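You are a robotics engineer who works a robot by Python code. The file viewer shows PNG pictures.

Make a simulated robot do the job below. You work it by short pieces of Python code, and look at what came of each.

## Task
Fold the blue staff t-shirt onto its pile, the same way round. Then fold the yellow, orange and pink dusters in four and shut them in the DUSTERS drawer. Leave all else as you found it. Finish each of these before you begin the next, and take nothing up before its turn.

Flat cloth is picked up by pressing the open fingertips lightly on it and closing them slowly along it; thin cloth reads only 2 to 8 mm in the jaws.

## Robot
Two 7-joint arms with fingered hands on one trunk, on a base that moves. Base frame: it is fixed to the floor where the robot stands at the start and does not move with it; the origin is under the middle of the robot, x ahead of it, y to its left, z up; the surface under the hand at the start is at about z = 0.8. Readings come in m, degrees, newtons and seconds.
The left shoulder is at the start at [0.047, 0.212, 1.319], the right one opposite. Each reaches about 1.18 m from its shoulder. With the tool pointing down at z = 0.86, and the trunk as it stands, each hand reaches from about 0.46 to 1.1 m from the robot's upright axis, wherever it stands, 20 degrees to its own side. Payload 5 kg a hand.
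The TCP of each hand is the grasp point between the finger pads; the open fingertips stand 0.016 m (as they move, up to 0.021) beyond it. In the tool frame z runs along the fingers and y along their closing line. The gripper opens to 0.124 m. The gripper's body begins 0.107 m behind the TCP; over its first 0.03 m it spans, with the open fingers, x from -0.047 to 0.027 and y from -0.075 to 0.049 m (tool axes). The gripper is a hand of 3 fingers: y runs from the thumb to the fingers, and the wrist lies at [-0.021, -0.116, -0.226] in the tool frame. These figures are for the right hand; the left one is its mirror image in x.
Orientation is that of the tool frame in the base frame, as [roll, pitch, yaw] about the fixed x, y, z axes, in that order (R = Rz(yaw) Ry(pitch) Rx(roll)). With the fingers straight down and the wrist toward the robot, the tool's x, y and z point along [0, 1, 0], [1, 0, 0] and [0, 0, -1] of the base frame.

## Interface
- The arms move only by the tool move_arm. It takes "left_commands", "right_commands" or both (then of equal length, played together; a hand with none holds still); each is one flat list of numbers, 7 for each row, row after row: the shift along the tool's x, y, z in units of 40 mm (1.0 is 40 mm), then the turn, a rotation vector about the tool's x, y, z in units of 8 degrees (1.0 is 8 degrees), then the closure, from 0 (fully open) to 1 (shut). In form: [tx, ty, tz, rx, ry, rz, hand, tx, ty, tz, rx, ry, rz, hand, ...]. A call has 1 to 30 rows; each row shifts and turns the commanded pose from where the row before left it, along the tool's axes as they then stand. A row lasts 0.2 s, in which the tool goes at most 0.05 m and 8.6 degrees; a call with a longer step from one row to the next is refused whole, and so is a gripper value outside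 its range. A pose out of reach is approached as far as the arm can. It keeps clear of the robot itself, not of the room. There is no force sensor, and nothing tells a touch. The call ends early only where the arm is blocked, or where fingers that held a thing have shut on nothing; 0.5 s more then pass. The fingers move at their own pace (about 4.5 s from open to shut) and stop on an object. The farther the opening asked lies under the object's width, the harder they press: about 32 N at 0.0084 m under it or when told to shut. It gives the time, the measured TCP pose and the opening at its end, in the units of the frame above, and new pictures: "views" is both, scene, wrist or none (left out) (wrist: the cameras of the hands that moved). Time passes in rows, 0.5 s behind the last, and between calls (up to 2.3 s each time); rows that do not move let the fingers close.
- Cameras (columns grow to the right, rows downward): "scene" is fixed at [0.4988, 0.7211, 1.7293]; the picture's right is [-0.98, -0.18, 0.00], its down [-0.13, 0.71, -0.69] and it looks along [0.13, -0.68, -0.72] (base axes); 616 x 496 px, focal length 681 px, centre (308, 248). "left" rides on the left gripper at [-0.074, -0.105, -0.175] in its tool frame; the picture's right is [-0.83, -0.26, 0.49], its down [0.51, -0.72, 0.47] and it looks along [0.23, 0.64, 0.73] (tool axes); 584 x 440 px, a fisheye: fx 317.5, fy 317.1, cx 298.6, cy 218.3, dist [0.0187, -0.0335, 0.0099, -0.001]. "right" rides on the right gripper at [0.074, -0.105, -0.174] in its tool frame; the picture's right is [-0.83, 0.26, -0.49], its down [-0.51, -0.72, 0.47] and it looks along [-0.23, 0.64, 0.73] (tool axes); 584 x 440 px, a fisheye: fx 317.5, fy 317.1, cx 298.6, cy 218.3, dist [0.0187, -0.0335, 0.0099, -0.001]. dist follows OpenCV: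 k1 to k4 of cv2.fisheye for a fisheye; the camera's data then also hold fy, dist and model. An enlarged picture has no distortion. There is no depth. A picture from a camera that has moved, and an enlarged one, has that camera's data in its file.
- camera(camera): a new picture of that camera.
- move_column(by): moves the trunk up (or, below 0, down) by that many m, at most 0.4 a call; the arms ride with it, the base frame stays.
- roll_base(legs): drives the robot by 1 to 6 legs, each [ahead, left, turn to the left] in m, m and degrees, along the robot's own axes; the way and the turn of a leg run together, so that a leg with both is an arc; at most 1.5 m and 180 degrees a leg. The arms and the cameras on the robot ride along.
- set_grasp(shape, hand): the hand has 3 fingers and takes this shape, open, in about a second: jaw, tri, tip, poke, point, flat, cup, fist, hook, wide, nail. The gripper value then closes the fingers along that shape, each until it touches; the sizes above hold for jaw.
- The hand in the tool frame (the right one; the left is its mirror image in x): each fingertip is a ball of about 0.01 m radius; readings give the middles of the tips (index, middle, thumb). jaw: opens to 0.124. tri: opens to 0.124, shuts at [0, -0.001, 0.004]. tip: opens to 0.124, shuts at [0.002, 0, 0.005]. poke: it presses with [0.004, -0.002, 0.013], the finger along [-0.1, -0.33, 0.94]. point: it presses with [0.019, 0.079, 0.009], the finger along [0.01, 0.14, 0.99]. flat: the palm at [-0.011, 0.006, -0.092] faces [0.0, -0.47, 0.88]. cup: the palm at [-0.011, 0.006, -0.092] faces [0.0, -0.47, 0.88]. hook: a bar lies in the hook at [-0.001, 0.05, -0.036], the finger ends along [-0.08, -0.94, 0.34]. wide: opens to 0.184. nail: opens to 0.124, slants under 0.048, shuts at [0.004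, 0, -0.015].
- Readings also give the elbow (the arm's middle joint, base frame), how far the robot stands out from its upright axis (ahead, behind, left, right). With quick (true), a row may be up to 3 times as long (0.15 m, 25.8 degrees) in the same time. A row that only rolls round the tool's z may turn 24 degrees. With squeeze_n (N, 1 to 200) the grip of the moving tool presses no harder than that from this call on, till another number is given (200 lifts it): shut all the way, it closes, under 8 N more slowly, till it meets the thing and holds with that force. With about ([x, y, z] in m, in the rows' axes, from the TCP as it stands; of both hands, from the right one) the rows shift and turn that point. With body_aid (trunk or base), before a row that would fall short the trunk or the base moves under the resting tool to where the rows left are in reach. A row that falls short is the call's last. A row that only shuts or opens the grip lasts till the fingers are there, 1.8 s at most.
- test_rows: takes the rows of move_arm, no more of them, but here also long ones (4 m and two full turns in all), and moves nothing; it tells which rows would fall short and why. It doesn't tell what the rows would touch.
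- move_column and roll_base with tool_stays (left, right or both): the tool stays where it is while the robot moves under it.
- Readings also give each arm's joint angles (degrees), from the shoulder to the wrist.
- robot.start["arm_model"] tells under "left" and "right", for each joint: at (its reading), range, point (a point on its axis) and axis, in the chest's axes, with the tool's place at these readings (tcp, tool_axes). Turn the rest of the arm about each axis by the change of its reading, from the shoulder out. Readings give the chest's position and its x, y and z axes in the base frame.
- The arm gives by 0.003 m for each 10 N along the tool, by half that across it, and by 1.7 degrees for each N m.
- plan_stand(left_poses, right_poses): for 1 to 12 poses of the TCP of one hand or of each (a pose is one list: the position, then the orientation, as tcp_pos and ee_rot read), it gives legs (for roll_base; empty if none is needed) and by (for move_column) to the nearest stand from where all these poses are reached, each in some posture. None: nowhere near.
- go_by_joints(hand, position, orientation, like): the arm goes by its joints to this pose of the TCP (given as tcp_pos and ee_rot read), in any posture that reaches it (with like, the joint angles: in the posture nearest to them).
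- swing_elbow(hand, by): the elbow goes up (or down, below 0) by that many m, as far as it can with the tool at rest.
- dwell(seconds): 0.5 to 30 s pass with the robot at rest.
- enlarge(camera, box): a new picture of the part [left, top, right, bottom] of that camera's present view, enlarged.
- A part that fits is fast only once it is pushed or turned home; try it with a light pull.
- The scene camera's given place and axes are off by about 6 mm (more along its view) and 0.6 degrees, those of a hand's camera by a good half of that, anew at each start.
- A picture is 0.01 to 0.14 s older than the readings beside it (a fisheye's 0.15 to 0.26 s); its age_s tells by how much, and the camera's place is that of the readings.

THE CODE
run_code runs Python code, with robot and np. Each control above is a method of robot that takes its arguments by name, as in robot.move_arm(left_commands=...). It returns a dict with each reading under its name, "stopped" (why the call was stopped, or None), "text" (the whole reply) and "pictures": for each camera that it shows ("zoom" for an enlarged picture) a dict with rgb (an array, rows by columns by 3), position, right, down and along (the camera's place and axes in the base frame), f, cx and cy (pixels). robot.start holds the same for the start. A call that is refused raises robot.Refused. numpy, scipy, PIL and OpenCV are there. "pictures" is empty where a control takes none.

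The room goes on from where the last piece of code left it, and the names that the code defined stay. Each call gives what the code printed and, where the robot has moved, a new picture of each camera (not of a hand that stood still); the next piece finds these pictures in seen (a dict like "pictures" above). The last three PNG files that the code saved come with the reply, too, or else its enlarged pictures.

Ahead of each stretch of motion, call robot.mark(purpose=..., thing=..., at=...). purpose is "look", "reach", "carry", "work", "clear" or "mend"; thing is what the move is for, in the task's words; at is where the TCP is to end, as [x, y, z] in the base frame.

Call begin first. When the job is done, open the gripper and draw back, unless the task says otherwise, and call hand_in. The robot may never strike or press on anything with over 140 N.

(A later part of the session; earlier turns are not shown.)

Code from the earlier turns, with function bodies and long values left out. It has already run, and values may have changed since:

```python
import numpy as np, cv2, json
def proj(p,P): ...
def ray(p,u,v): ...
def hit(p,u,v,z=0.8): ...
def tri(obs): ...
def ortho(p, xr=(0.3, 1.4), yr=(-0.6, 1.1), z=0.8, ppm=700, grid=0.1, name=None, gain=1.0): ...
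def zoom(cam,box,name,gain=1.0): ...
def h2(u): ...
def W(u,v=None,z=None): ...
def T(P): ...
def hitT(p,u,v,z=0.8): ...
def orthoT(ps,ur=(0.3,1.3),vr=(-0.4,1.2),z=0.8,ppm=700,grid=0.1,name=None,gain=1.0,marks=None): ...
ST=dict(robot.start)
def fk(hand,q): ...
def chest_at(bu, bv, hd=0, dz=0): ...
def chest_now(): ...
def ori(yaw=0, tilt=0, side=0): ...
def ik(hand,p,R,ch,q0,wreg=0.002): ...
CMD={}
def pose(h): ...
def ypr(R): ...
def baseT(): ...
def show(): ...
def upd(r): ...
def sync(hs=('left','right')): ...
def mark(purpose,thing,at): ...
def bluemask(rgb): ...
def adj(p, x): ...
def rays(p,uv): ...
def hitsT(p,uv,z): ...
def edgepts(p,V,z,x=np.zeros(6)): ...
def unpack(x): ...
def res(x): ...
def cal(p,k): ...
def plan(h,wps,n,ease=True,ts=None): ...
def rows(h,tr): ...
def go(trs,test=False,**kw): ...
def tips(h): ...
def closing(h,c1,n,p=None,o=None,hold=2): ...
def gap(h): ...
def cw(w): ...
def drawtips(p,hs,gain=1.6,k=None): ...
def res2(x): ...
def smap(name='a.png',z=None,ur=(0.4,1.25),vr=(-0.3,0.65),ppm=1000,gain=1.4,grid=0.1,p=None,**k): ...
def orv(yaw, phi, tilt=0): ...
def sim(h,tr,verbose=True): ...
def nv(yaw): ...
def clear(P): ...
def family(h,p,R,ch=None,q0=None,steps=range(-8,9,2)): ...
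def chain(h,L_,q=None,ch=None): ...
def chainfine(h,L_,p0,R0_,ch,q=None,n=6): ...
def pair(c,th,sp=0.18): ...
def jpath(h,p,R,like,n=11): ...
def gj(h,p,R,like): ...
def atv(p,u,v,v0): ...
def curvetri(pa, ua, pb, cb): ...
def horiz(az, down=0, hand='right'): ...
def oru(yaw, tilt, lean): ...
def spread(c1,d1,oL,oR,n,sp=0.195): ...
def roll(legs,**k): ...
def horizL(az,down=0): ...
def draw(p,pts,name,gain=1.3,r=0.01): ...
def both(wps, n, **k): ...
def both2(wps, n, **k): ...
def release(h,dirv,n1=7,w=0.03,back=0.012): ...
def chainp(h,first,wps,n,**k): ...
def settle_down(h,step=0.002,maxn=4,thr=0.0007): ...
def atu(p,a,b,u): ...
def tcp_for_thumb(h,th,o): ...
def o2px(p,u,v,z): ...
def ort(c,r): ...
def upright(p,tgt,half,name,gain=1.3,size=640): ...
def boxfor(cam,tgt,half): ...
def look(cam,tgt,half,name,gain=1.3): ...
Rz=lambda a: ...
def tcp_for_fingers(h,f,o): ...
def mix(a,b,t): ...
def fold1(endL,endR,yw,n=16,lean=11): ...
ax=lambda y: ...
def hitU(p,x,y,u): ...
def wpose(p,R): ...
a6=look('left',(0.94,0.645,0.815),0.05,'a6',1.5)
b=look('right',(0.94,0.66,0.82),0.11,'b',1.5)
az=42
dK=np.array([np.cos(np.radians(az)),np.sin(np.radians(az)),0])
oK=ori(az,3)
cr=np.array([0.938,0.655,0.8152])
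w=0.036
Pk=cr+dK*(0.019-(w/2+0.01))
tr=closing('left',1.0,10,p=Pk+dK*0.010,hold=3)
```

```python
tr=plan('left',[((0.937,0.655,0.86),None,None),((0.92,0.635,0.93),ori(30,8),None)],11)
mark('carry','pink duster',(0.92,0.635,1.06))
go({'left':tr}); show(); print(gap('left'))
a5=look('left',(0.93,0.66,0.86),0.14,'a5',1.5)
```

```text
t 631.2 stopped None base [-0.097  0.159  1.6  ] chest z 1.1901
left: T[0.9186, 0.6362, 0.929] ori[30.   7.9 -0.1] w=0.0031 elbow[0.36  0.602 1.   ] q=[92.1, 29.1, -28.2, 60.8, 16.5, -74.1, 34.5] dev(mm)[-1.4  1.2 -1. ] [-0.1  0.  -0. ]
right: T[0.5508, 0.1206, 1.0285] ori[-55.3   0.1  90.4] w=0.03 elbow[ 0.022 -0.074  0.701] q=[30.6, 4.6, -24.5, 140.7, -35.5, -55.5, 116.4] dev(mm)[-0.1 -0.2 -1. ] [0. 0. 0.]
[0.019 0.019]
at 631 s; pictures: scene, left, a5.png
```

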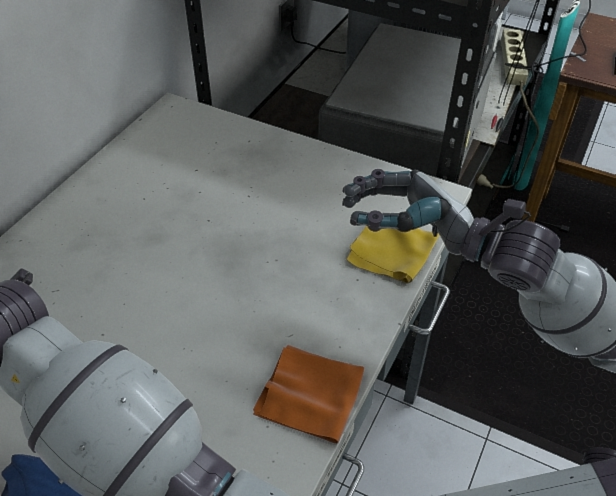

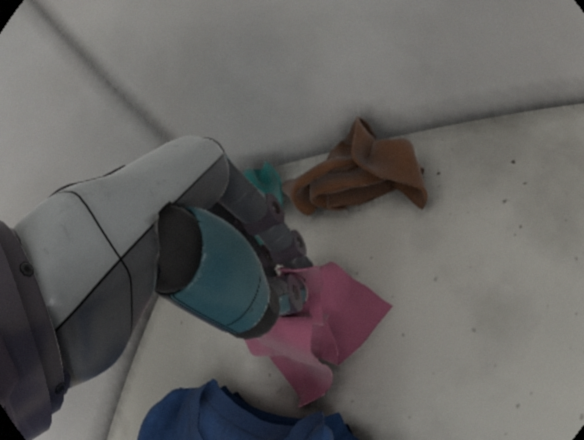

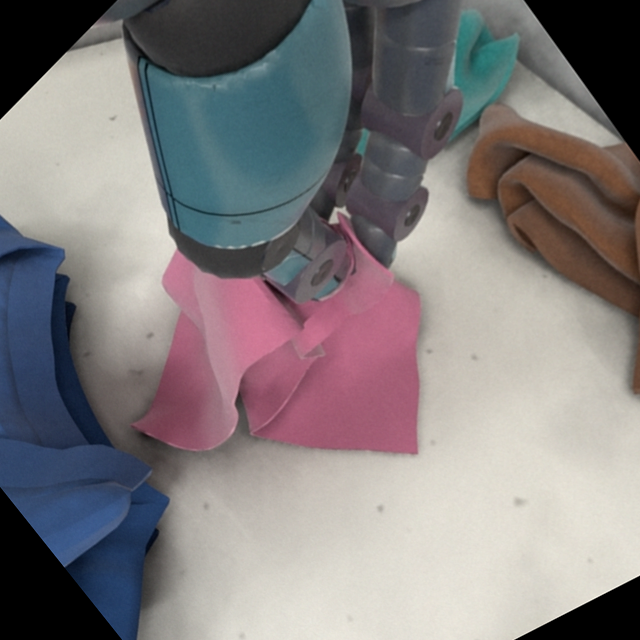

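```python
r=upd(robot.move_column(by=0.135,tool_stays='right')); print(r['stopped']); sync(); show(); print(gap('left'))
tr=plan('left',[((0.90,0.55,1.15),ori(18,18),None),((0.80,0.38,1.23),ori(2,29),None),((0.68,0.28,1.25),ori(-10,35),None)],20)
r=go({'left':tr},test=True)
if 'short' not in r['text']:
    mark('carry','pink duster',tr[-1][0])
    go({'left':tr}); robot.dwell(seconds=0.5); show(); print(gap('left'))
    b=look('right',(0.68,0.28,1.08),0.2,'b',1.4)
    e=look('scene',(0.68,0.28,1.08),0.2,'e',1.3)
    a=look('left',(0.68,0.28,1.15),0.15,'a',1.4)
```

```text
None
t 634.2 stopped None base [-0.097  0.159  1.6  ] chest z 1.33
left: T[0.9192, 0.6365, 1.0619] ori[30.3  8.1  0.2] w=0.003 elbow[0.358 0.533 1.15 ] q=[81.3, 19.3, -14.3, 48.6, 3.3, -69.0, 26.0] dev(mm)[0. 0. 0.] [0. 0. 0.]
right: T[0.5505, 0.1214, 1.0274] ori[-55.1  -0.4  90. ] w=0.03 elbow[-0.079 -0.08   0.846] q=[10.0, 4.6, -21.1, 125.2, -46.5, -36.3, 132.2] dev(mm)[0. 0. 0.] [0. 0. 0.]
[0.019 0.02 ]
left ik worst 0.0002 end q [ 61.  17. -19. 120.  15. -82.  20.] elbow [0.273 0.513 1.007] wrist [0.463 0.34  1.368] clear: table 0.266 side table 0.218 rack 0.645 max v 0.573
left max step 0.033 3.4
every row is in reach
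left fingertips at the last pose, as now bent (base frame): [[0.736, 0.068, 1.255], [0.744, 0.094, 1.255], [0.727, 0.085, 1.251]]
t 639.1 stopped None base [-0.097  0.159  1.6  ] chest z 1.3295
left: T[0.6783, 0.2813, 1.2525] ori[-9.9 35.3 -0.4] w=0.0019 elbow[0.273 0.51  1.005] q=[60.4, 17.0, -18.0, 120.2, 15.6, -82.3, 19.4] dev(mm)[-1.7  1.3  2.5] [-0.3 -0.2 -0.1]
right: T[0.5501, 0.1216, 1.0286] ori[-55.1  -0.3  90.1] w=0.03 elbow[-0.078 -0.08   0.845] q=[10.1, 4.7, -21.1, 125.3, -46.4, -36.5, 132.1] dev(mm)[-0.4  0.2  1.2] [-0.  -0.1 -0. ]
[0.017 0.019]
at 643 s; pictures: scene, left, b.png, e.png, a.png
```

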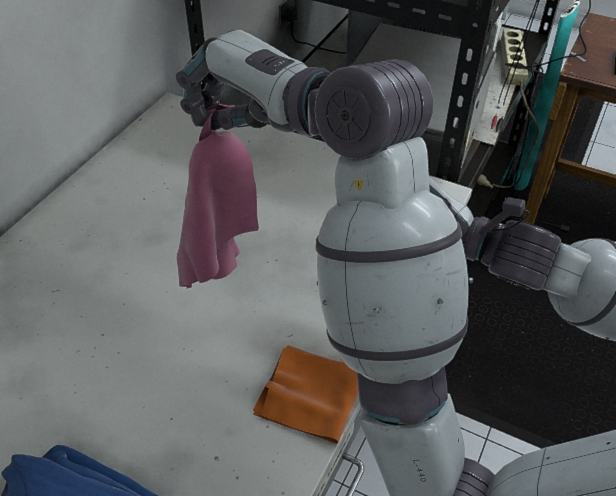

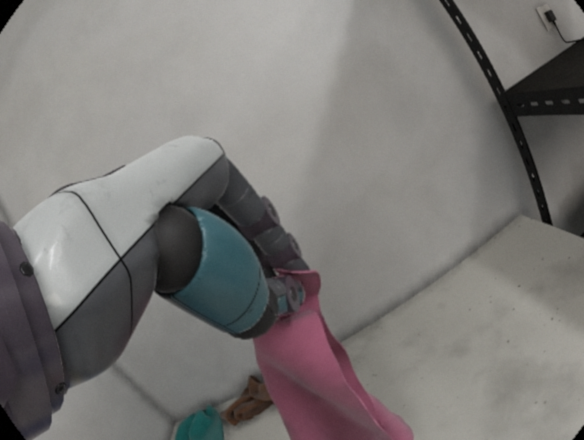

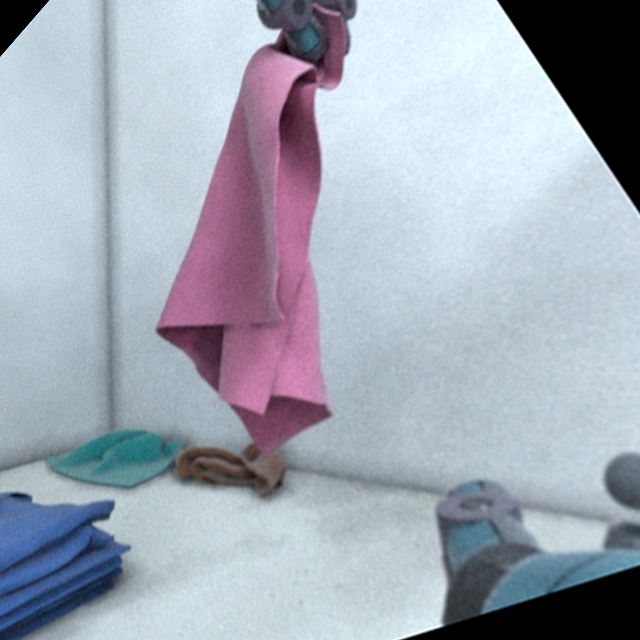

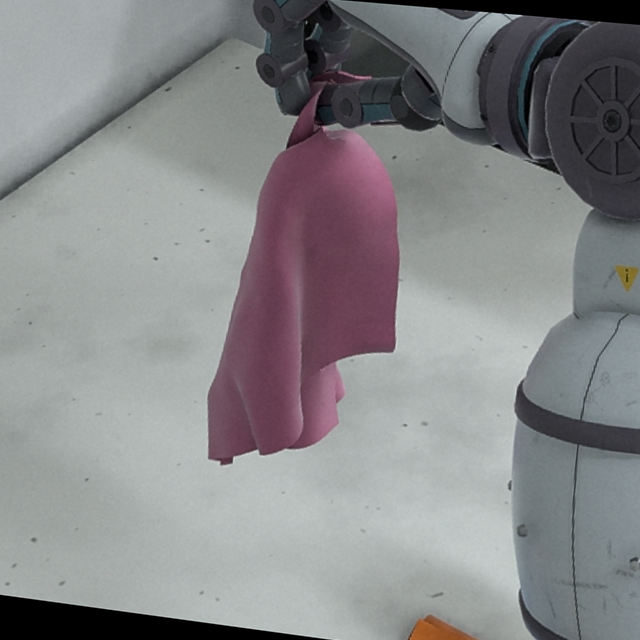

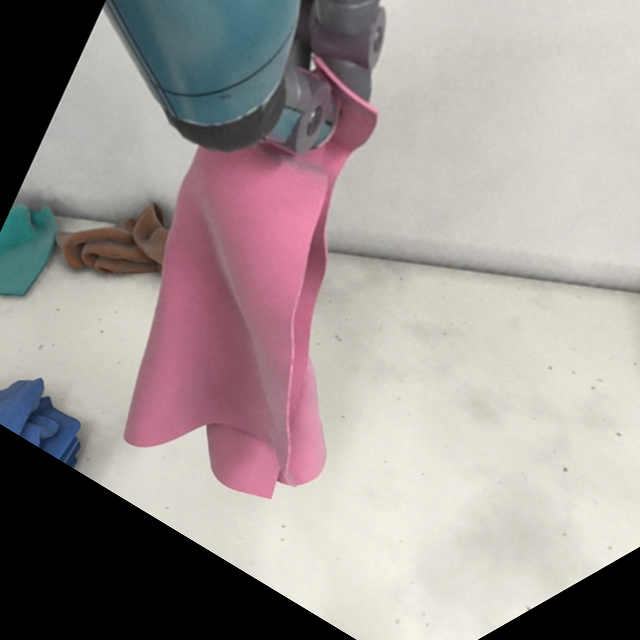

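```python
for n_,obs in [('A',[(b,284,320),(e,395,351),(a,281,478)]),('A2',[(b,284,320),(e,395,351)]),('fold',[(b,158,328),(a,127,441)]),('B?',[(b,265,413),(a,272,498)]),('r',[(b,331,414),(a,322,470)]),('bottom',[(b,265,455),(e,228,463)])]:
    X,er=tri(obs); print(n_,T(X).round(4),np.round(er,4))
b=look('right',(0.66,0.28,1.03),0.11,'b',1.4)
e=look('scene',(0.66,0.28,1.03),0.11,'e',1.4)
a=look('left',(0.66,0.28,1.03),0.11,'a',1.4)
```

```text
A [0.629 0.282 1.085] [0.006 0.006 0.008]
A2 [0.627 0.275 1.082] [0.001 0.001]
fold [0.644 0.379 1.074] [0.001 0.001]
B? [0.656 0.305 1.023] [0.001 0.001]
r [0.686 0.278 1.019] [0.002 0.002]
bottom [0.71  0.341 0.979] [0.001 0.001]
at 644 s; pictures: b.png, e.png, a.png
```

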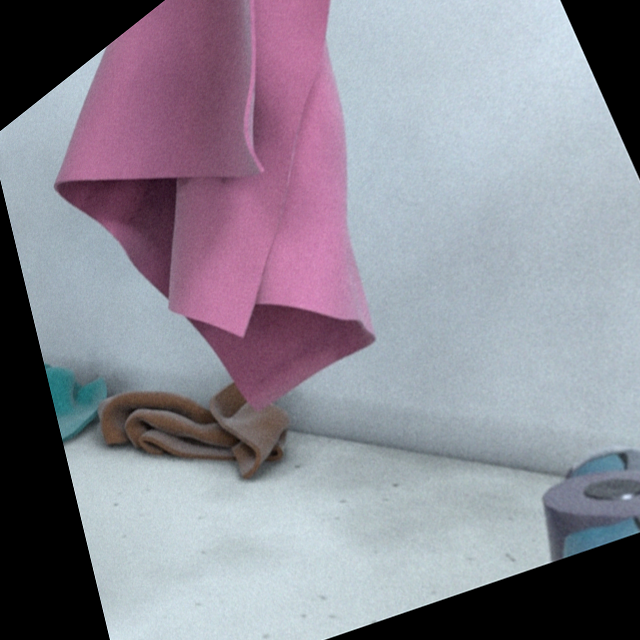

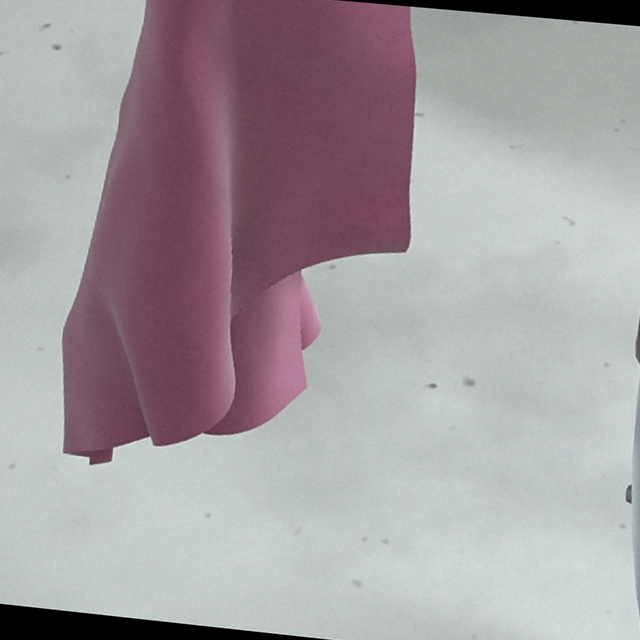

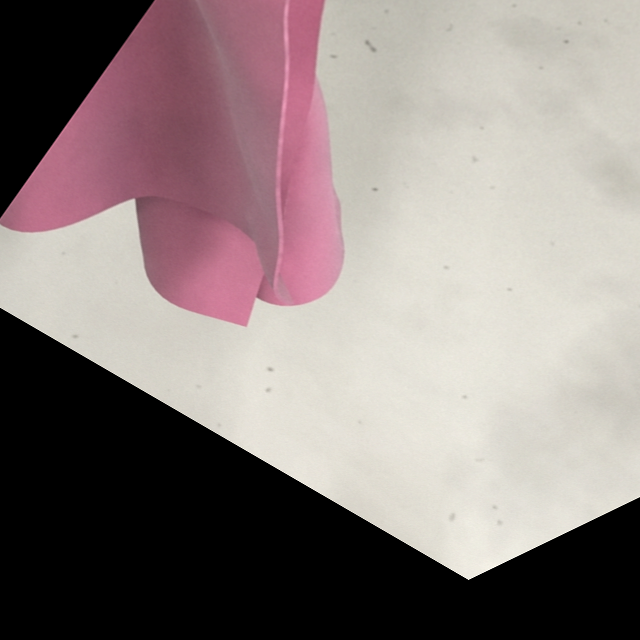

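```python
botE=[(409,250),(370,253),(330,260),(300,271),(270,288),(245,308),(232,320)]
botA=[(292,303),(275,290),(262,268),(250,240),(225,219),(190,204),(150,197),(115,204),(70,224),(30,232),(0,220)]
for xy in [(262,173),(245,177),(225,177),(200,177),(170,178),(130,180),(90,181),(60,183)]:
    print(xy,curvetri(b,xy,a,botA),curvetri(b,xy,e,botE))
hemE=[(409,250),(410,200),(413,150),(416,80),(410,10)]
hemA=[(277,288),(280,230),(281,170),(284,100),(288,10)]
for xy in [(254,145),(253,100),(253,50),(252,10)]:
    print('hem',xy,curvetri(b,xy,e,hemE),curvetri(b,xy,a,hemA))
hemB=[(247,337),(262,280),(280,220),(295,150),(312,90),(327,45)]
print(T(tri([(b,247,337),(a,247,326),(e,305,388)])[0]))
print(T(np.array(b['position'])),T(np.array(a['position'])))
```

```text
(262, 173) (array([0.639, 0.29 , 1.081]), np.float64(0.0)) (array([0.64 , 0.29 , 1.081]), np.float64(0.0))
(245, 177) (array([0.66 , 0.31 , 1.078]), np.float64(0.0)) (array([0.652, 0.305, 1.079]), np.float64(0.0))
(225, 177) (array([0.663, 0.321, 1.077]), np.float64(0.0)) (array([0.655, 0.315, 1.078]), np.float64(0.0))
(200, 177) (array([0.664, 0.332, 1.077]), np.float64(0.0)) (array([0.657, 0.327, 1.078]), np.float64(0.0))
(170, 178) (array([0.66 , 0.343, 1.077]), np.float64(0.0)) (array([0.655, 0.337, 1.079]), np.float64(0.0022))
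(130, 180) (array([0.651, 0.354, 1.076]), np.float64(0.0001)) (array([0.648, 0.345, 1.082]), np.float64(0.0075))
(90, 181) (array([0.644, 0.366, 1.076]), np.float64(0.0)) (array([0.642, 0.352, 1.085]), np.float64(0.0126))
(60, 183) (array([0.645, 0.38 , 1.075]), np.float64(0.0013)) (array([0.637, 0.358, 1.087]), np.float64(0.0165))
hem (254, 145) (array([0.623, 0.282, 1.09 ]), np.float64(0.0001)) (array([0.632, 0.287, 1.09 ]), np.float64(0.001))
hem (253, 100) (array([0.623, 0.283, 1.104]), np.float64(0.0)) (array([0.624, 0.283, 1.104]), np.float64(0.0001))
hem (253, 50) (array([0.623, 0.282, 1.118]), np.float64(0.0001)) (array([0.623, 0.282, 1.118]), np.float64(0.0))
hem (252, 10) (array([0.623, 0.282, 1.13 ]), np.float64(0.0001)) (array([0.62 , 0.281, 1.13 ]), np.float64(0.0))
[0.652 0.304 1.024]
[0.347 0.104 1.1  ] [0.481 0.237 1.336]
at 644 s; pictures: none, as the robot has not moved
```

```python
b=look('right',(0.65,0.29,1.10),0.07,'b',1.4)
e=look('scene',(0.65,0.29,1.10),0.07,'e',1.5)
a=look('left',(0.65,0.29,1.10),0.07,'a',1.4)
print(ST['time_s'])
```

```text
639.1
at 644 s; pictures: b.png, e.png, a.png
```

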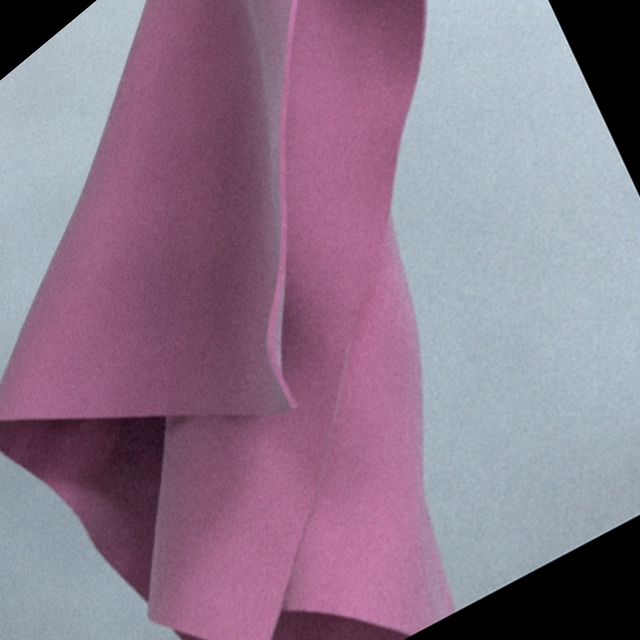

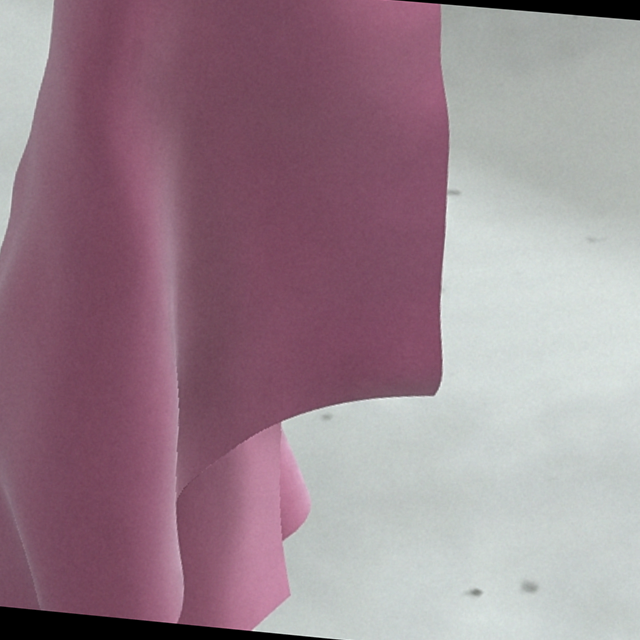

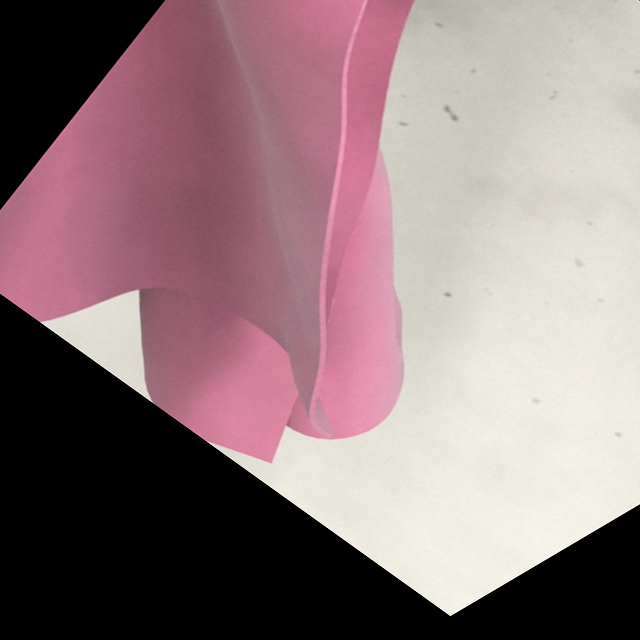

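```python
print('A',[ (T(x).round(4),np.round(er,4)) for x,er in [tri([(b,297,407),(e,434,395)]),tri([(b,297,407),(a,332,437)]),tri([(b,297,407),(a,332,437),(e,434,395)])]])
hemA=[(332,437),(315,425),(312,405),(322,360),(324,280),(333,200),(344,130),(346,70),(364,0)]
hemE=[(434,395),(442,380),(441,320),(444,240),(449,150),(441,80),(441,10)]
for xy in [(280,375),(272,340),(280,290),(285,240),(284,180),(288,100)]:
    print('hemA',xy,curvetri(b,xy,a,hemA),curvetri(b,xy,e,hemE))
hBa=[(272,462),(286,425),(305,370),(330,315),(345,240),(362,200),(378,150),(388,80),(414,0)]
for xy in [(272,635),(300,545),(325,460),(340,390),(358,325),(378,270),(390,215),(402,130)]:
    print('hemB',xy,curvetri(b,xy,a,hBa))
botA=[(332,437),(310,412),(297,385),(289,355),(265,333),(225,310),(185,294),(140,289),(90,305),(45,320)]
botE=[(434,395),(390,396),(340,404),(300,416),(260,435),(220,463),(180,492)]
for xy in [(285,411),(265,415),(230,415),(190,416),(150,417),(100,419)]:
    print('bot',xy,curvetri(b,xy,a,botA),curvetri(b,xy,e,botE))
```

```text
A [(array([0.626, 0.281, 1.082]), array([0., 0.])), (array([0.632, 0.283, 1.082]), array([0.001, 0.001])), (array([0.628, 0.281, 1.083]), array([0.001, 0.003, 0.003]))]
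hemA (280, 375) (array([0.63 , 0.286, 1.089]), np.float64(0.0012)) (array([0.623, 0.283, 1.089]), np.float64(0.0))
hemA (272, 340) (array([0.625, 0.285, 1.096]), np.float64(0.0014)) (array([0.622, 0.284, 1.096]), np.float64(0.0001))
hemA (280, 290) (array([0.62 , 0.281, 1.106]), np.float64(0.0)) (array([0.623, 0.283, 1.106]), np.float64(0.0001))
hemA (285, 240) (array([0.624, 0.282, 1.116]), np.float64(0.0)) (array([0.624, 0.282, 1.116]), np.float64(0.0))
hemA (284, 180) (array([0.621, 0.28 , 1.128]), np.float64(0.0)) (array([0.624, 0.282, 1.128]), np.float64(0.0001))
hemA (288, 100) (array([0.623, 0.281, 1.144]), np.float64(0.0)) (array([0.624, 0.281, 1.144]), np.float64(0.0001))
hemB (272, 635) (array([0.652, 0.304, 1.029]), np.float64(0.0))
hemB (300, 545) (array([0.658, 0.3  , 1.049]), np.float64(0.0001))
hemB (325, 460) (array([0.661, 0.296, 1.068]), np.float64(0.0001))
hemB (340, 390) (array([0.662, 0.292, 1.084]), np.float64(0.0))
hemB (358, 325) (array([0.668, 0.291, 1.099]), np.float64(0.0))
hemB (378, 270) (array([0.673, 0.289, 1.112]), np.float64(0.0))
hemB (390, 215) (array([0.674, 0.286, 1.124]), np.float64(0.0001))
hemB (402, 130) (array([0.677, 0.285, 1.144]), np.float64(0.0))
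bot (285, 411) (array([0.655, 0.302, 1.079]), np.float64(0.0)) (array([0.645, 0.296, 1.08 ]), np.float64(0.0))
bot (265, 415) (array([0.66 , 0.311, 1.078]), np.float64(0.0001)) (array([0.651, 0.305, 1.079]), np.float64(0.0))
bot (230, 415) (array([0.663, 0.323, 1.078]), np.float64(0.0001)) (array([0.655, 0.317, 1.078]), np.float64(0.0))
bot (190, 416) (array([0.663, 0.335, 1.077]), np.float64(0.0001)) (array([0.658, 0.331, 1.077]), np.float64(0.0))
bot (150, 417) (array([0.659, 0.344, 1.077]), np.float64(0.0)) (array([0.654, 0.337, 1.079]), np.float64(0.0031))
bot (100, 419) (array([0.652, 0.353, 1.076]), np.float64(0.0001)) (array([0.649, 0.344, 1.082]), np.float64(0.0075))
at 644 s; pictures: none, as the robot has not moved
```

```python
oR=horiz(45,-5); zR=oR[:,2]
PA=np.array([0.636,0.2955,1.106])
tr=plan('right',[(PA-zR*0.065+[0,0,-0.002],oR,None),(PA,oR,None)],15,ts=[0.62,1])
r=go({'right':tr},test=True)
if 'short' not in r['text']:
    mark('reach','pink duster',PA)
    go({'right':tr}); show(); print(np.round(tips('right'),4))
    b=look('right',PA,0.06,'b',1.4)
    e=look('scene',PA,0.07,'e',1.5)
    a=look('left',PA,0.07,'a',1.4)
```

```text
right ik worst 0.0002 end q [ 28.  -5. -30. 111. -43. -36. 129.] elbow [0.064 0.01  0.86 ] wrist [0.397 0.22  1.065] clear: table 0.249 side table 0.447 rack 0.44 max v 0.22
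right max step 0.02 1.6
every row is in reach
right fingertips at the last pose, as now bent (base frame): [[0.708, 0.089, 1.115], [0.71, 0.09, 1.091], [0.683, 0.134, 1.107]]
t 647.0 stopped None base [-0.097  0.159  1.6  ] chest z 1.3299
left: T[0.6785, 0.2814, 1.2526] ori[-9.8 35.2 -0.4] w=0.0019 elbow[0.273 0.51  1.006] q=[60.4, 17.0, -18.0, 120.1, 15.7, -82.3, 19.4] dev(mm)[-1.5  1.4  2.6] [-0.3 -0.1  0. ]
right: T[0.6351, 0.296, 1.1063] ori[-44.8   0.3  95. ] w=0.03 elbow[ 0.098 -0.042  0.866] q=[32.0, 1.7, -35.7, 111.3, -45.8, -41.9, 138.6] dev(mm)[-0.9  0.5  0.3] [-0.2 -0.2  0.2]
[[0.656 0.28  1.115]
 [0.658 0.282 1.091]
 [0.619 0.318 1.106]]
at 647 s; pictures: scene, right, b.png, e.png, a.png
```

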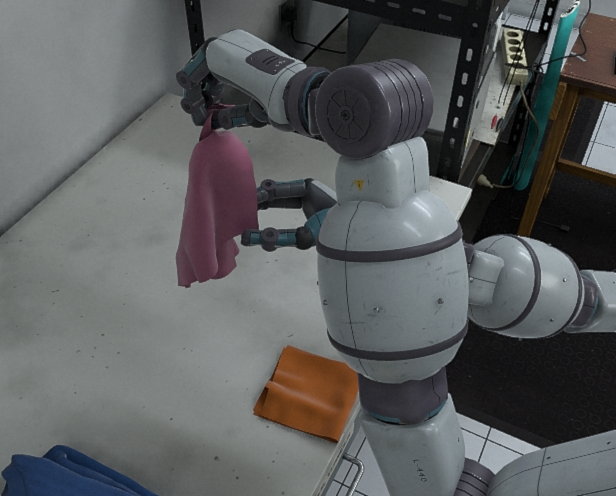

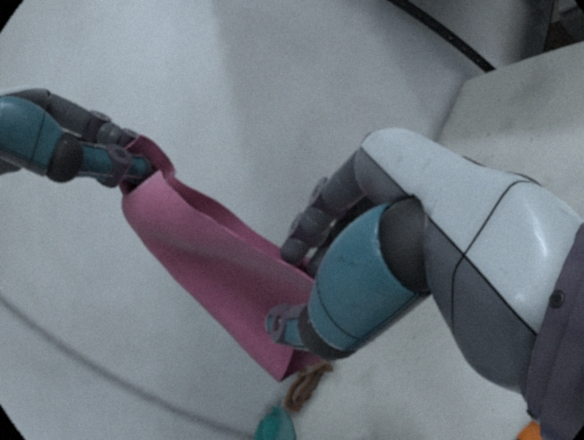

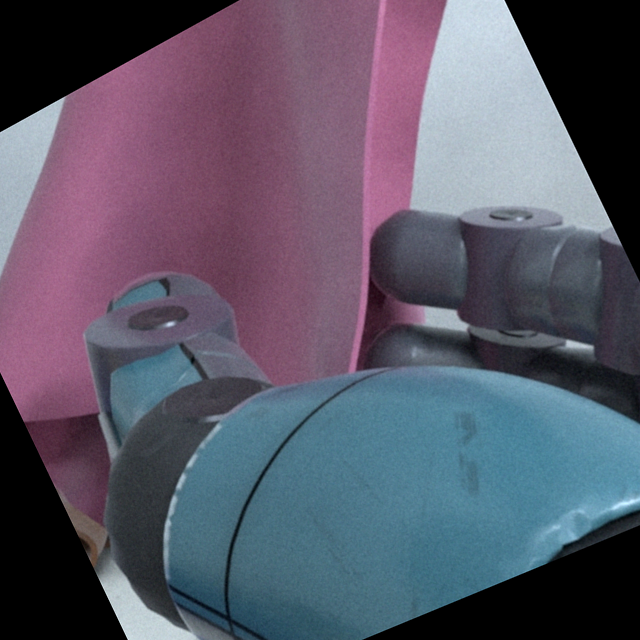

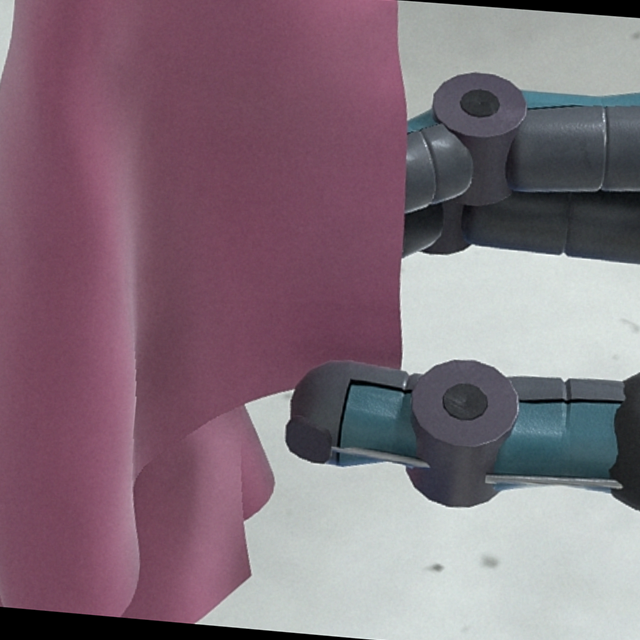

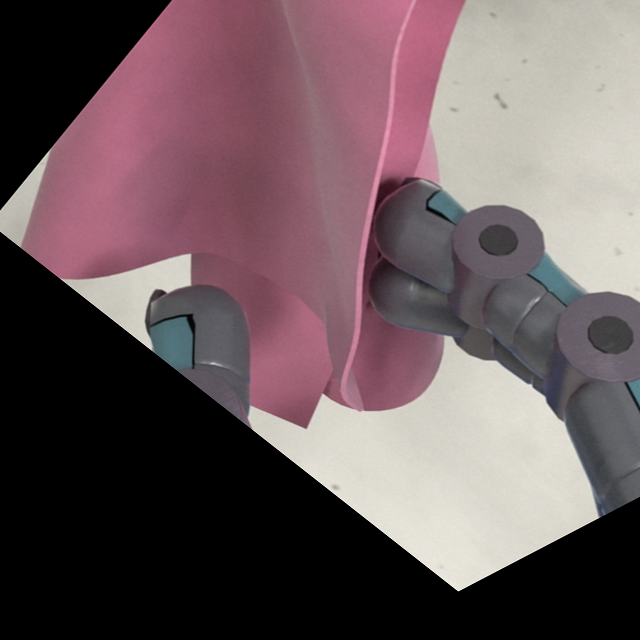

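```python
mark('work','pink duster',PA)
tr=closing('right',1.0,6,p=PA+[0,0,0.001],hold=3)
go({'right':tr}); show(); print(gap('right'),gap('left'))
b=look('right',PA,0.06,'b',1.4)
a=look('left',PA,0.07,'a',1.4)
```

```text
t 651.1 stopped None base [-0.097  0.159  1.6  ] chest z 1.3299
left: T[0.6783, 0.2814, 1.253] ori[-9.9 35.2 -0.4] w=0.0019 elbow[0.273 0.51  1.006] q=[60.4, 17.0, -18.0, 120.1, 15.7, -82.3, 19.4] dev(mm)[-1.7  1.4  3. ] [-0.3 -0.1 -0.1]
right: T[0.6348, 0.296, 1.1075] ori[-44.8   0.3  95. ] w=0.0 elbow[ 0.098 -0.042  0.866] q=[32.0, 1.7, -35.7, 111.4, -45.6, -42.0, 138.4] dev(mm)[-1.2  0.5  0.5] [-0.2 -0.2  0.2]
[0.016 0.017] [0.017 0.019]
at 653 s; pictures: scene, right, b.png, a.png
```

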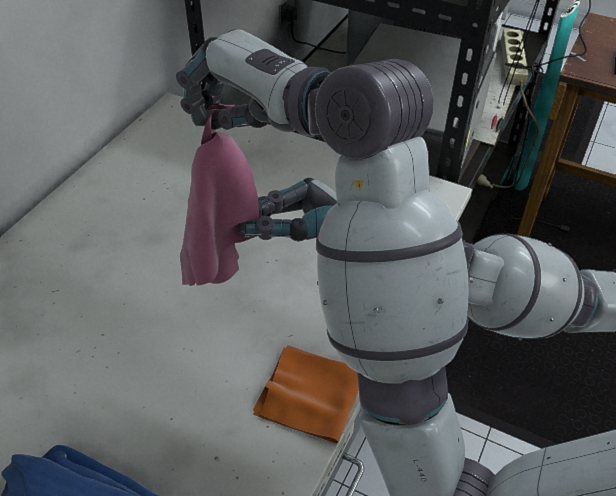

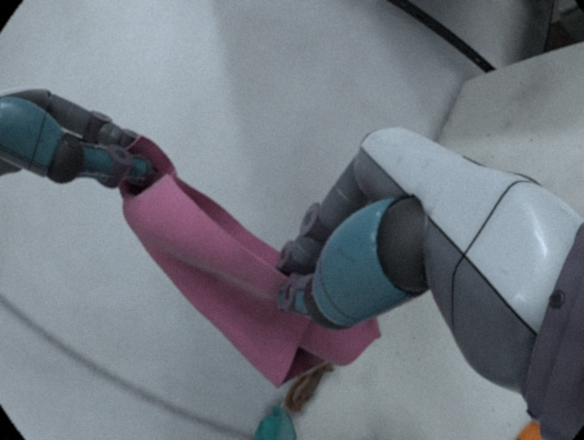

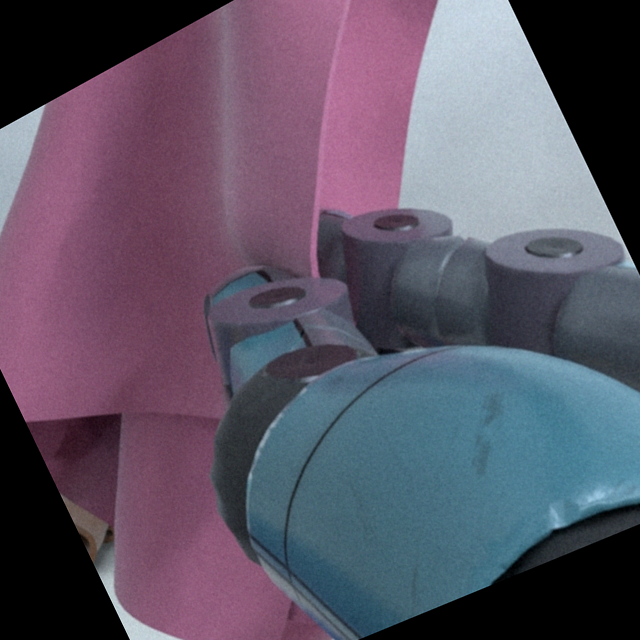

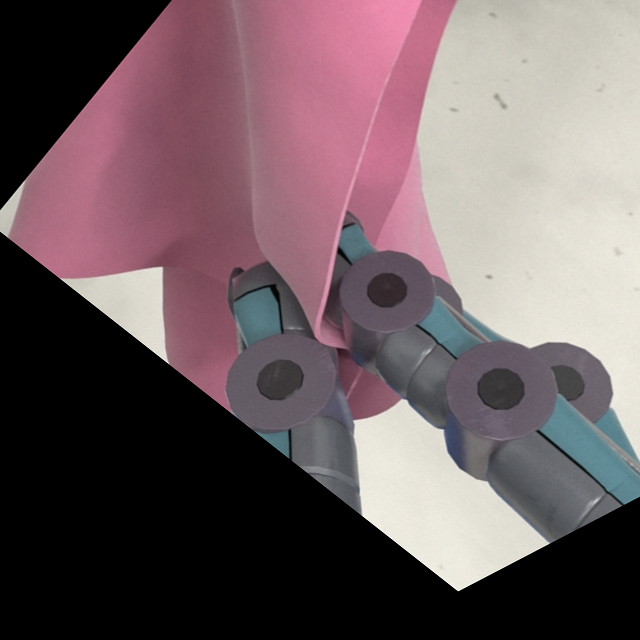

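```python
def handpts(h,p,R):
    s=1 if h=='right' else -1
    L=[((0,0,0),0.022),((0,0.02,-0.05),0.035),((0,-0.04,-0.06),0.035),((-0.01,-0.015,-0.12),0.055),((-0.015,-0.07,-0.18),0.045),((-0.021,-0.116,-0.226),0.06),((0.074,-0.105,-0.174),0.025),((0.03,-0.09,-0.175),0.015)]
    return [(p+R@(np.array(q)*[s,1,1]),r) for q,r in L]
def hh(trs):
    n=max(len(t) for t in trs.values()); out=[]
    for i in range(n):
        P={h:handpts(h,*(trs[h][min(i,len(trs[h])-1)][:2] if h in trs else CMD[h][:2])) for h in('left','right')}
        out.append(min(np.linalg.norm(p-q)-r1-r2 for p,r1 in P['left'] for q,r2 in P['right']))
    return np.round(out,3)
oRh=oru(-5,18,8); oLh=horizL(-70,22)
d1=np.array([0,0.82,-0.57]); sp=0.145; c1=np.array([0.69,0.17,1.195])+d1*sp/2
trs=spread(c1,d1,oLh,oRh,24,sp)
print(hh(trs)); print(trs['left'][-1][0])
r=go(trs,test=True)
```

```text
[0.105 0.104 0.103 0.101 0.1   0.098 0.097 0.095 0.094 0.093 0.092 0.092 0.092 0.092 0.092 0.093 0.094 0.095 0.096 0.097 0.098 0.099 0.1   0.101]
[0.69  0.289 1.112]
left ik worst 0.0002 end q [ 42.  -1.   9. 110.  38. -73.  44.] elbow [0.169 0.377 0.901] wrist [0.507 0.453 1.177] clear: table 0.251 side table 0.191 rack 0.65 max v 0.508
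right ik worst 0.0001 end q [ 82.  25. -51. 110.  22. -96.  65.] elbow [ 0.369 -0.216  1.146] wrist [0.509 0.139 1.371] clear: table 0.248 side table 0.457 rack 0.146 max v 0.212
left max step 0.009 3.9
right max step 0.01 4.8
every row is in reach
left fingertips at the last pose, as now bent (base frame): [[0.752, 0.082, 1.12], [0.749, 0.092, 1.099], [0.738, 0.089, 1.114]]
right fingertips at the last pose, as now bent (base frame): [[0.717, -0.018, 1.194], [0.709, -0.041, 1.191], [0.703, -0.026, 1.19]]
at 656 s; pictures: scene
```

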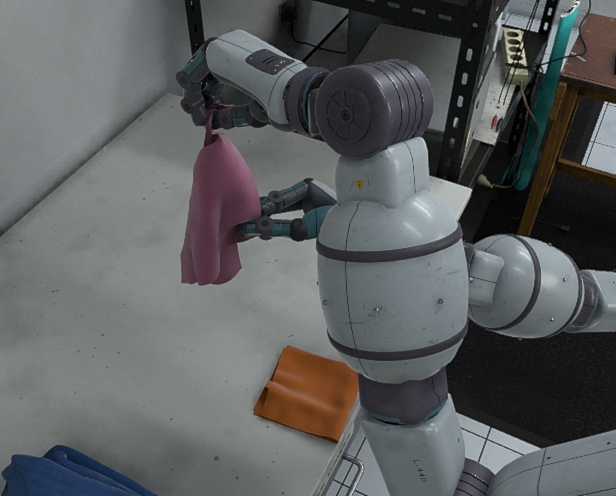

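```python
c1=np.array([0.685,0.19,1.195])+d1*sp/2
trs=spread(c1,d1,oLh,oRh,24,sp)
mark('carry','pink duster',trs['right'][-1][0])
r=go(trs); show(); print(gap('right'),gap('left'))
if not r['stopped']:
    p,R,c=CMD['left']
    tr=plan('left',[(p+[0,-0.02,-0.035],horizL(-70,12),cw(0.034))],8)
    tr=chainp('left',tr,[(p+[-0.03,0.065,-0.075],horizL(-70,0),cw(0.034))],8)
    print(hh({'left':tr}))
    e=look('scene',(0.685,0.24,1.05),0.2,'e',1.3)
    a=look('left',(0.685,0.24,1.10),0.12,'a',1.4)
```

```text
t 662.0 stopped None base [-0.097  0.159  1.6  ] chest z 1.3299
left: T[0.6835, 0.3095, 1.1151] ori[ 19.8  -0.1 -68.2] w=0.0012 elbow[0.151 0.484 0.907] q=[40.8, 12.9, 0.8, 110.0, 45.4, -65.0, 54.0] dev(mm)[-1.5  0.5  2.8] [-0.2  0.  -0.2]
right: T[0.6836, 0.1909, 1.1965] ori[-7.4 17.4  8.3] w=0.0 elbow[ 0.379 -0.213  1.168] q=[85.0, 24.8, -55.8, 109.7, 23.4, -95.9, 68.7] dev(mm)[-1.4  1.   1.4] [-0.1 -0.3  0.1]
[0.016 0.016] [0.018 0.02 ]
[0.101 0.102 0.103 0.104 0.106 0.107 0.109 0.11  0.117 0.127 0.14  0.154 0.169 0.182 0.193 0.2  ]
at 663 s; pictures: scene, right, left, e.png, a.png
```

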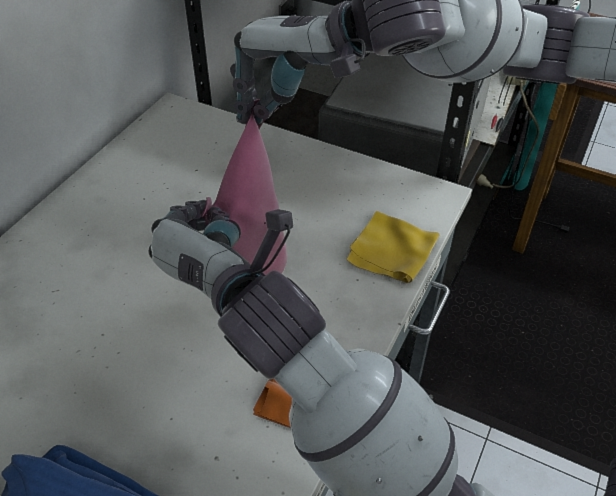

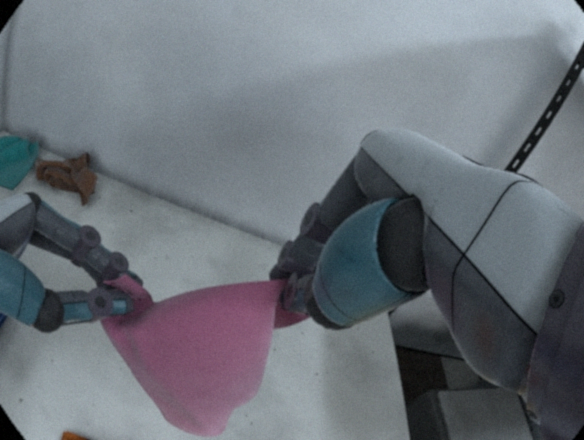

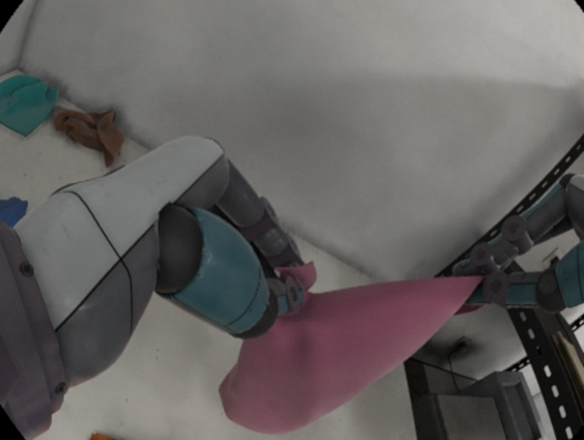

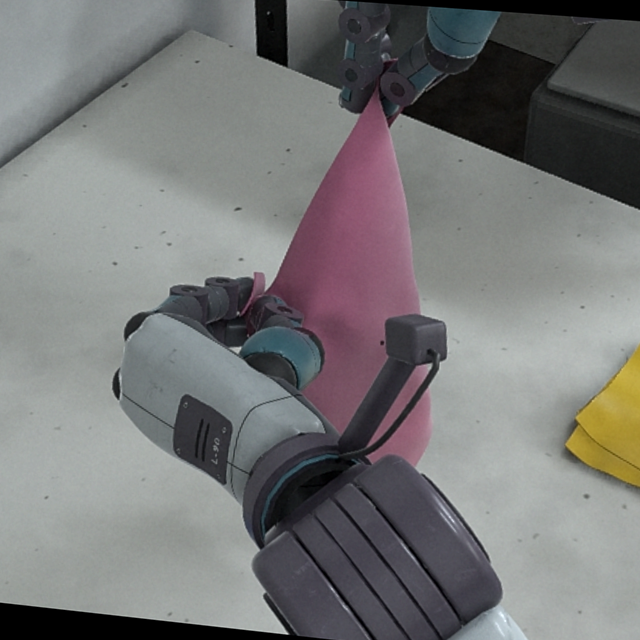

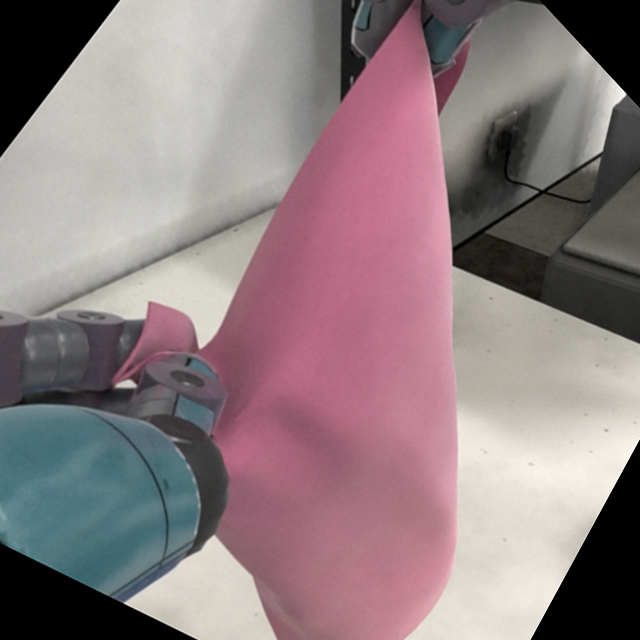

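```python
p,R,c=CMD['left']
tr=plan('left',[(p+[0,-0.008,-0.02],horizL(-70,20),cw(0.036))],7)
tr=chainp('left',tr,[(p+[-0.02,0.04,-0.04],horizL(-70,12),cw(0.036)),((0.65,0.375,1.02),horizL(-70,0),cw(0.036))],10)
mark('clear','pink duster',tr[-1][0])
r=go({'left':tr}); show(); print(gap('right'))
e=look('scene',(0.685,0.21,1.02),0.2,'e',1.3)
a=look('left',(0.685,0.21,1.02),0.19,'a',1.4)
b=look('right',(0.685,0.21,1.02),0.14,'b',1.4)
```

```text
t 666.5 stopped None base [-0.097  0.159  1.6  ] chest z 1.3304
left: T[0.6488, 0.3758, 1.0225] ori[ 19.9  -0.2 -90.2] w=0.0354 elbow[0.044 0.488 0.87 ] q=[26.8, 13.2, 8.0, 101.4, 79.0, -44.8, 31.9] dev(mm)[-1.2  0.8  2.5] [-0.3  0.1 -0.1]
right: T[0.6835, 0.1908, 1.1966] ori[-7.4 17.4  8.4] w=0.0 elbow[ 0.379 -0.214  1.168] q=[84.9, 24.9, -55.8, 109.7, 23.4, -95.9, 68.7] dev(mm)[-1.5  0.9  1.5] [ 0.  -0.3  0.1]
[0.016 0.016]
at 669 s; pictures: scene, left, e.png, a.png, b.png
```

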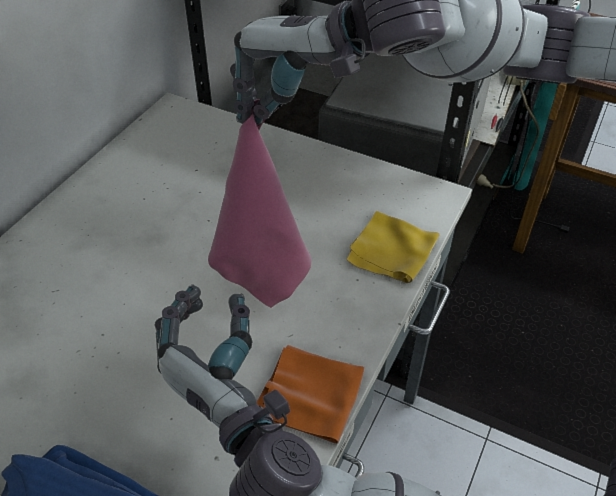

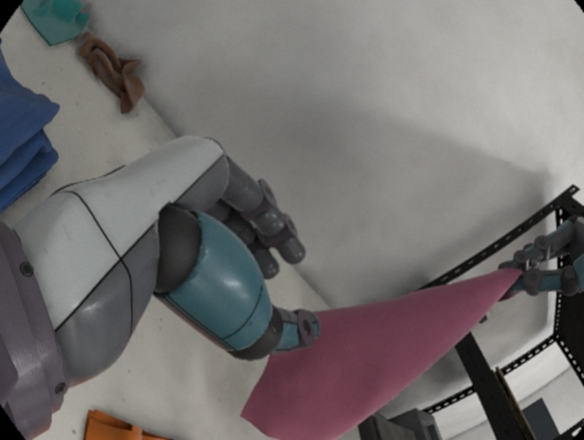

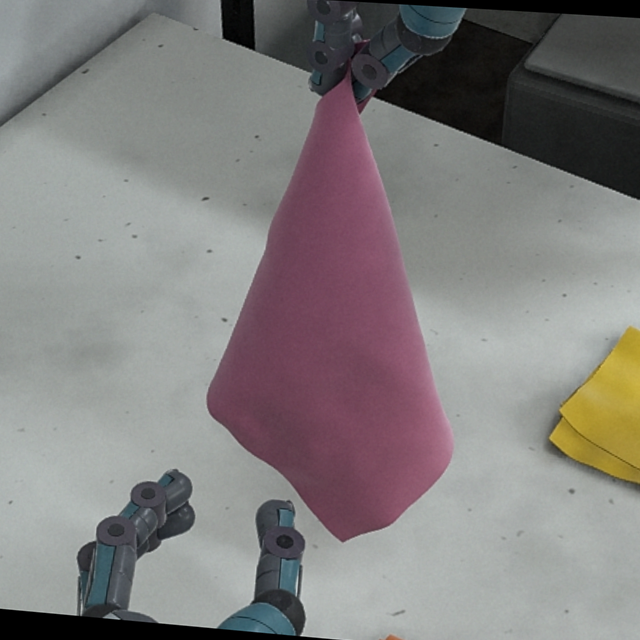

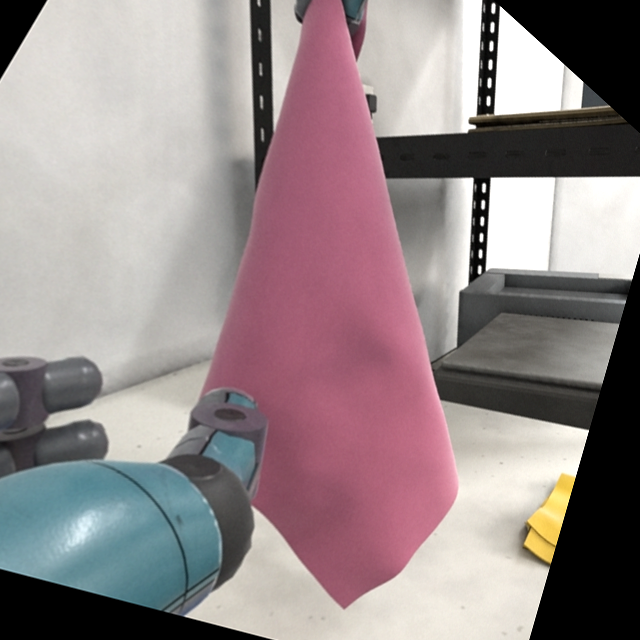

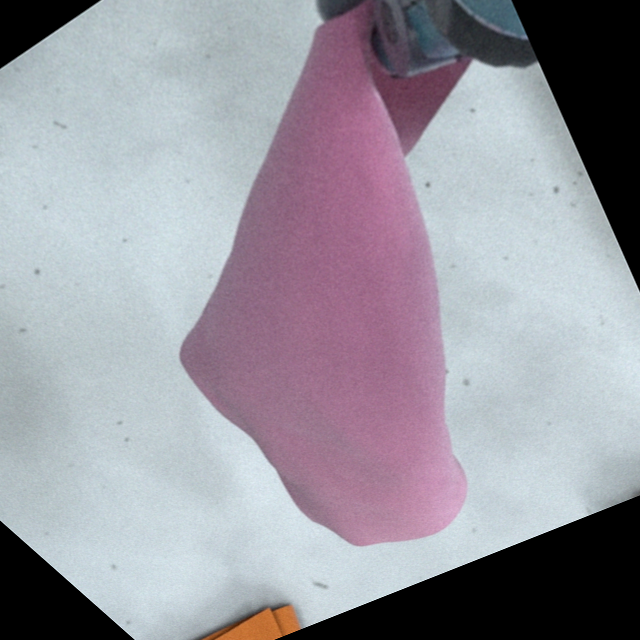

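```python
for n_,obs in [('bottom',[(e,343,541),(a,344,608)]),('bottom b',[(e,343,541),(b,360,546)]),('left sil',[(e,208,405),(b,181,355)]),('right sil',[(e,453,455),(a,458,495)]),('kink',[(e,394,521),(a,402,572)])]:
    X,er=tri(obs); print(n_,T(X).round(4),np.round(er,4))
lowE=[(343,541),(320,515),(295,485),(270,464),(245,446),(220,425),(208,405)]
for xy in [(330,530),(295,500),(270,460),(250,432),(215,405),(190,375),(181,355)]: print(xy,curvetri(b,xy,e,lowE))
print(ST["right joints allow a turn about the tool's z of"])
for yw in (-120,-90,-60,60,90,120,150):
    for tl in (18,):
        tr=plan('right',[(None,Rz(yw)@ori(0,5),None)],max(6,abs(yw)//6))
        print(yw,end=' '); sim('right',tr)
```

```text
bottom [0.646 0.243 0.861] [0.001 0.001]
bottom b [0.638 0.213 0.83 ] [0.022 0.022]
left sil [0.717 0.276 0.975] [0.009 0.009]
right sil [0.603 0.179 0.915] [0.003 0.003]
kink [0.617 0.228 0.887] [0.001 0.001]
(330, 530) (array([0.642, 0.224, 0.84 ]), np.float64(0.0125))
(295, 500) (array([0.651, 0.236, 0.854]), np.float64(0.0002))
(270, 460) (array([0.67 , 0.245, 0.887]), np.float64(0.0002))
(250, 432) (array([0.682, 0.251, 0.909]), np.float64(0.0001))
(215, 405) (array([0.692, 0.265, 0.937]), np.float64(0.0))
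(190, 375) (array([0.705, 0.273, 0.954]), np.float64(0.0002))
(181, 355) (array([0.714, 0.275, 0.961]), np.float64(0.0001))
[30.0, -240.0]
-120 right ik worst 0.0002 end q [ 135.  -10. -144.   49.  135. -112.  157.] elbow [0.381 0.069 1.508] wrist [0.734 0.318 1.41 ] clear: table 0.373 side table 0.654 rack 0.143 max v 0.331
-90 right ik worst 0.0001 end q [ 131.    2. -118.   67.   99. -112.  145.] elbow [ 0.403 -0.023  1.493] wrist [0.664 0.325 1.41 ] clear: table 0.373 side table 0.66 rack 0.144 max v 0.325
-60 right ik worst 0.0001 end q [ 122.   13. -100.   83.   71. -112.  125.] elbow [ 0.418 -0.108  1.435] wrist [0.599 0.296 1.41 ] clear: table 0.374 side table 0.672 rack 0.144 max v 0.296
60 right ik worst 0.0 end q [ 91.  29. -53.  91.  77. -76.  -4.] elbow [ 0.381 -0.243  1.215] wrist [0.636 0.062 1.41 ] clear: table 0.375 side table 0.717 rack 0.121 max v 0.149
90 right ik worst 0.0 end q [ 93.  24. -53.  77.  96. -84. -40.] elbow [ 0.399 -0.208  1.23 ] wrist [0.706 0.055 1.41 ] clear: table 0.374 side table 0.716 rack 0.117 max v 0.15
120 right ik worst 0.0 end q [  98.   16.  -55.   60.  106. -101.  -70.] elbow [ 0.421 -0.144  1.261] wrist [0.771 0.084 1.41 ] clear: table 0.374 side table 0.715 rack 0.114 max v 0.15
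150 right ik worst 0.0 end q [ 111.    9.  -84.   42.  128. -112. -104.] elbow [ 0.433 -0.08   1.356] wrist [0.813 0.141 1.41 ] clear: table 0.373 side table 0.715 rack 0.113 max v 0.15
at 669 s; pictures: none, as the robot has not moved
```

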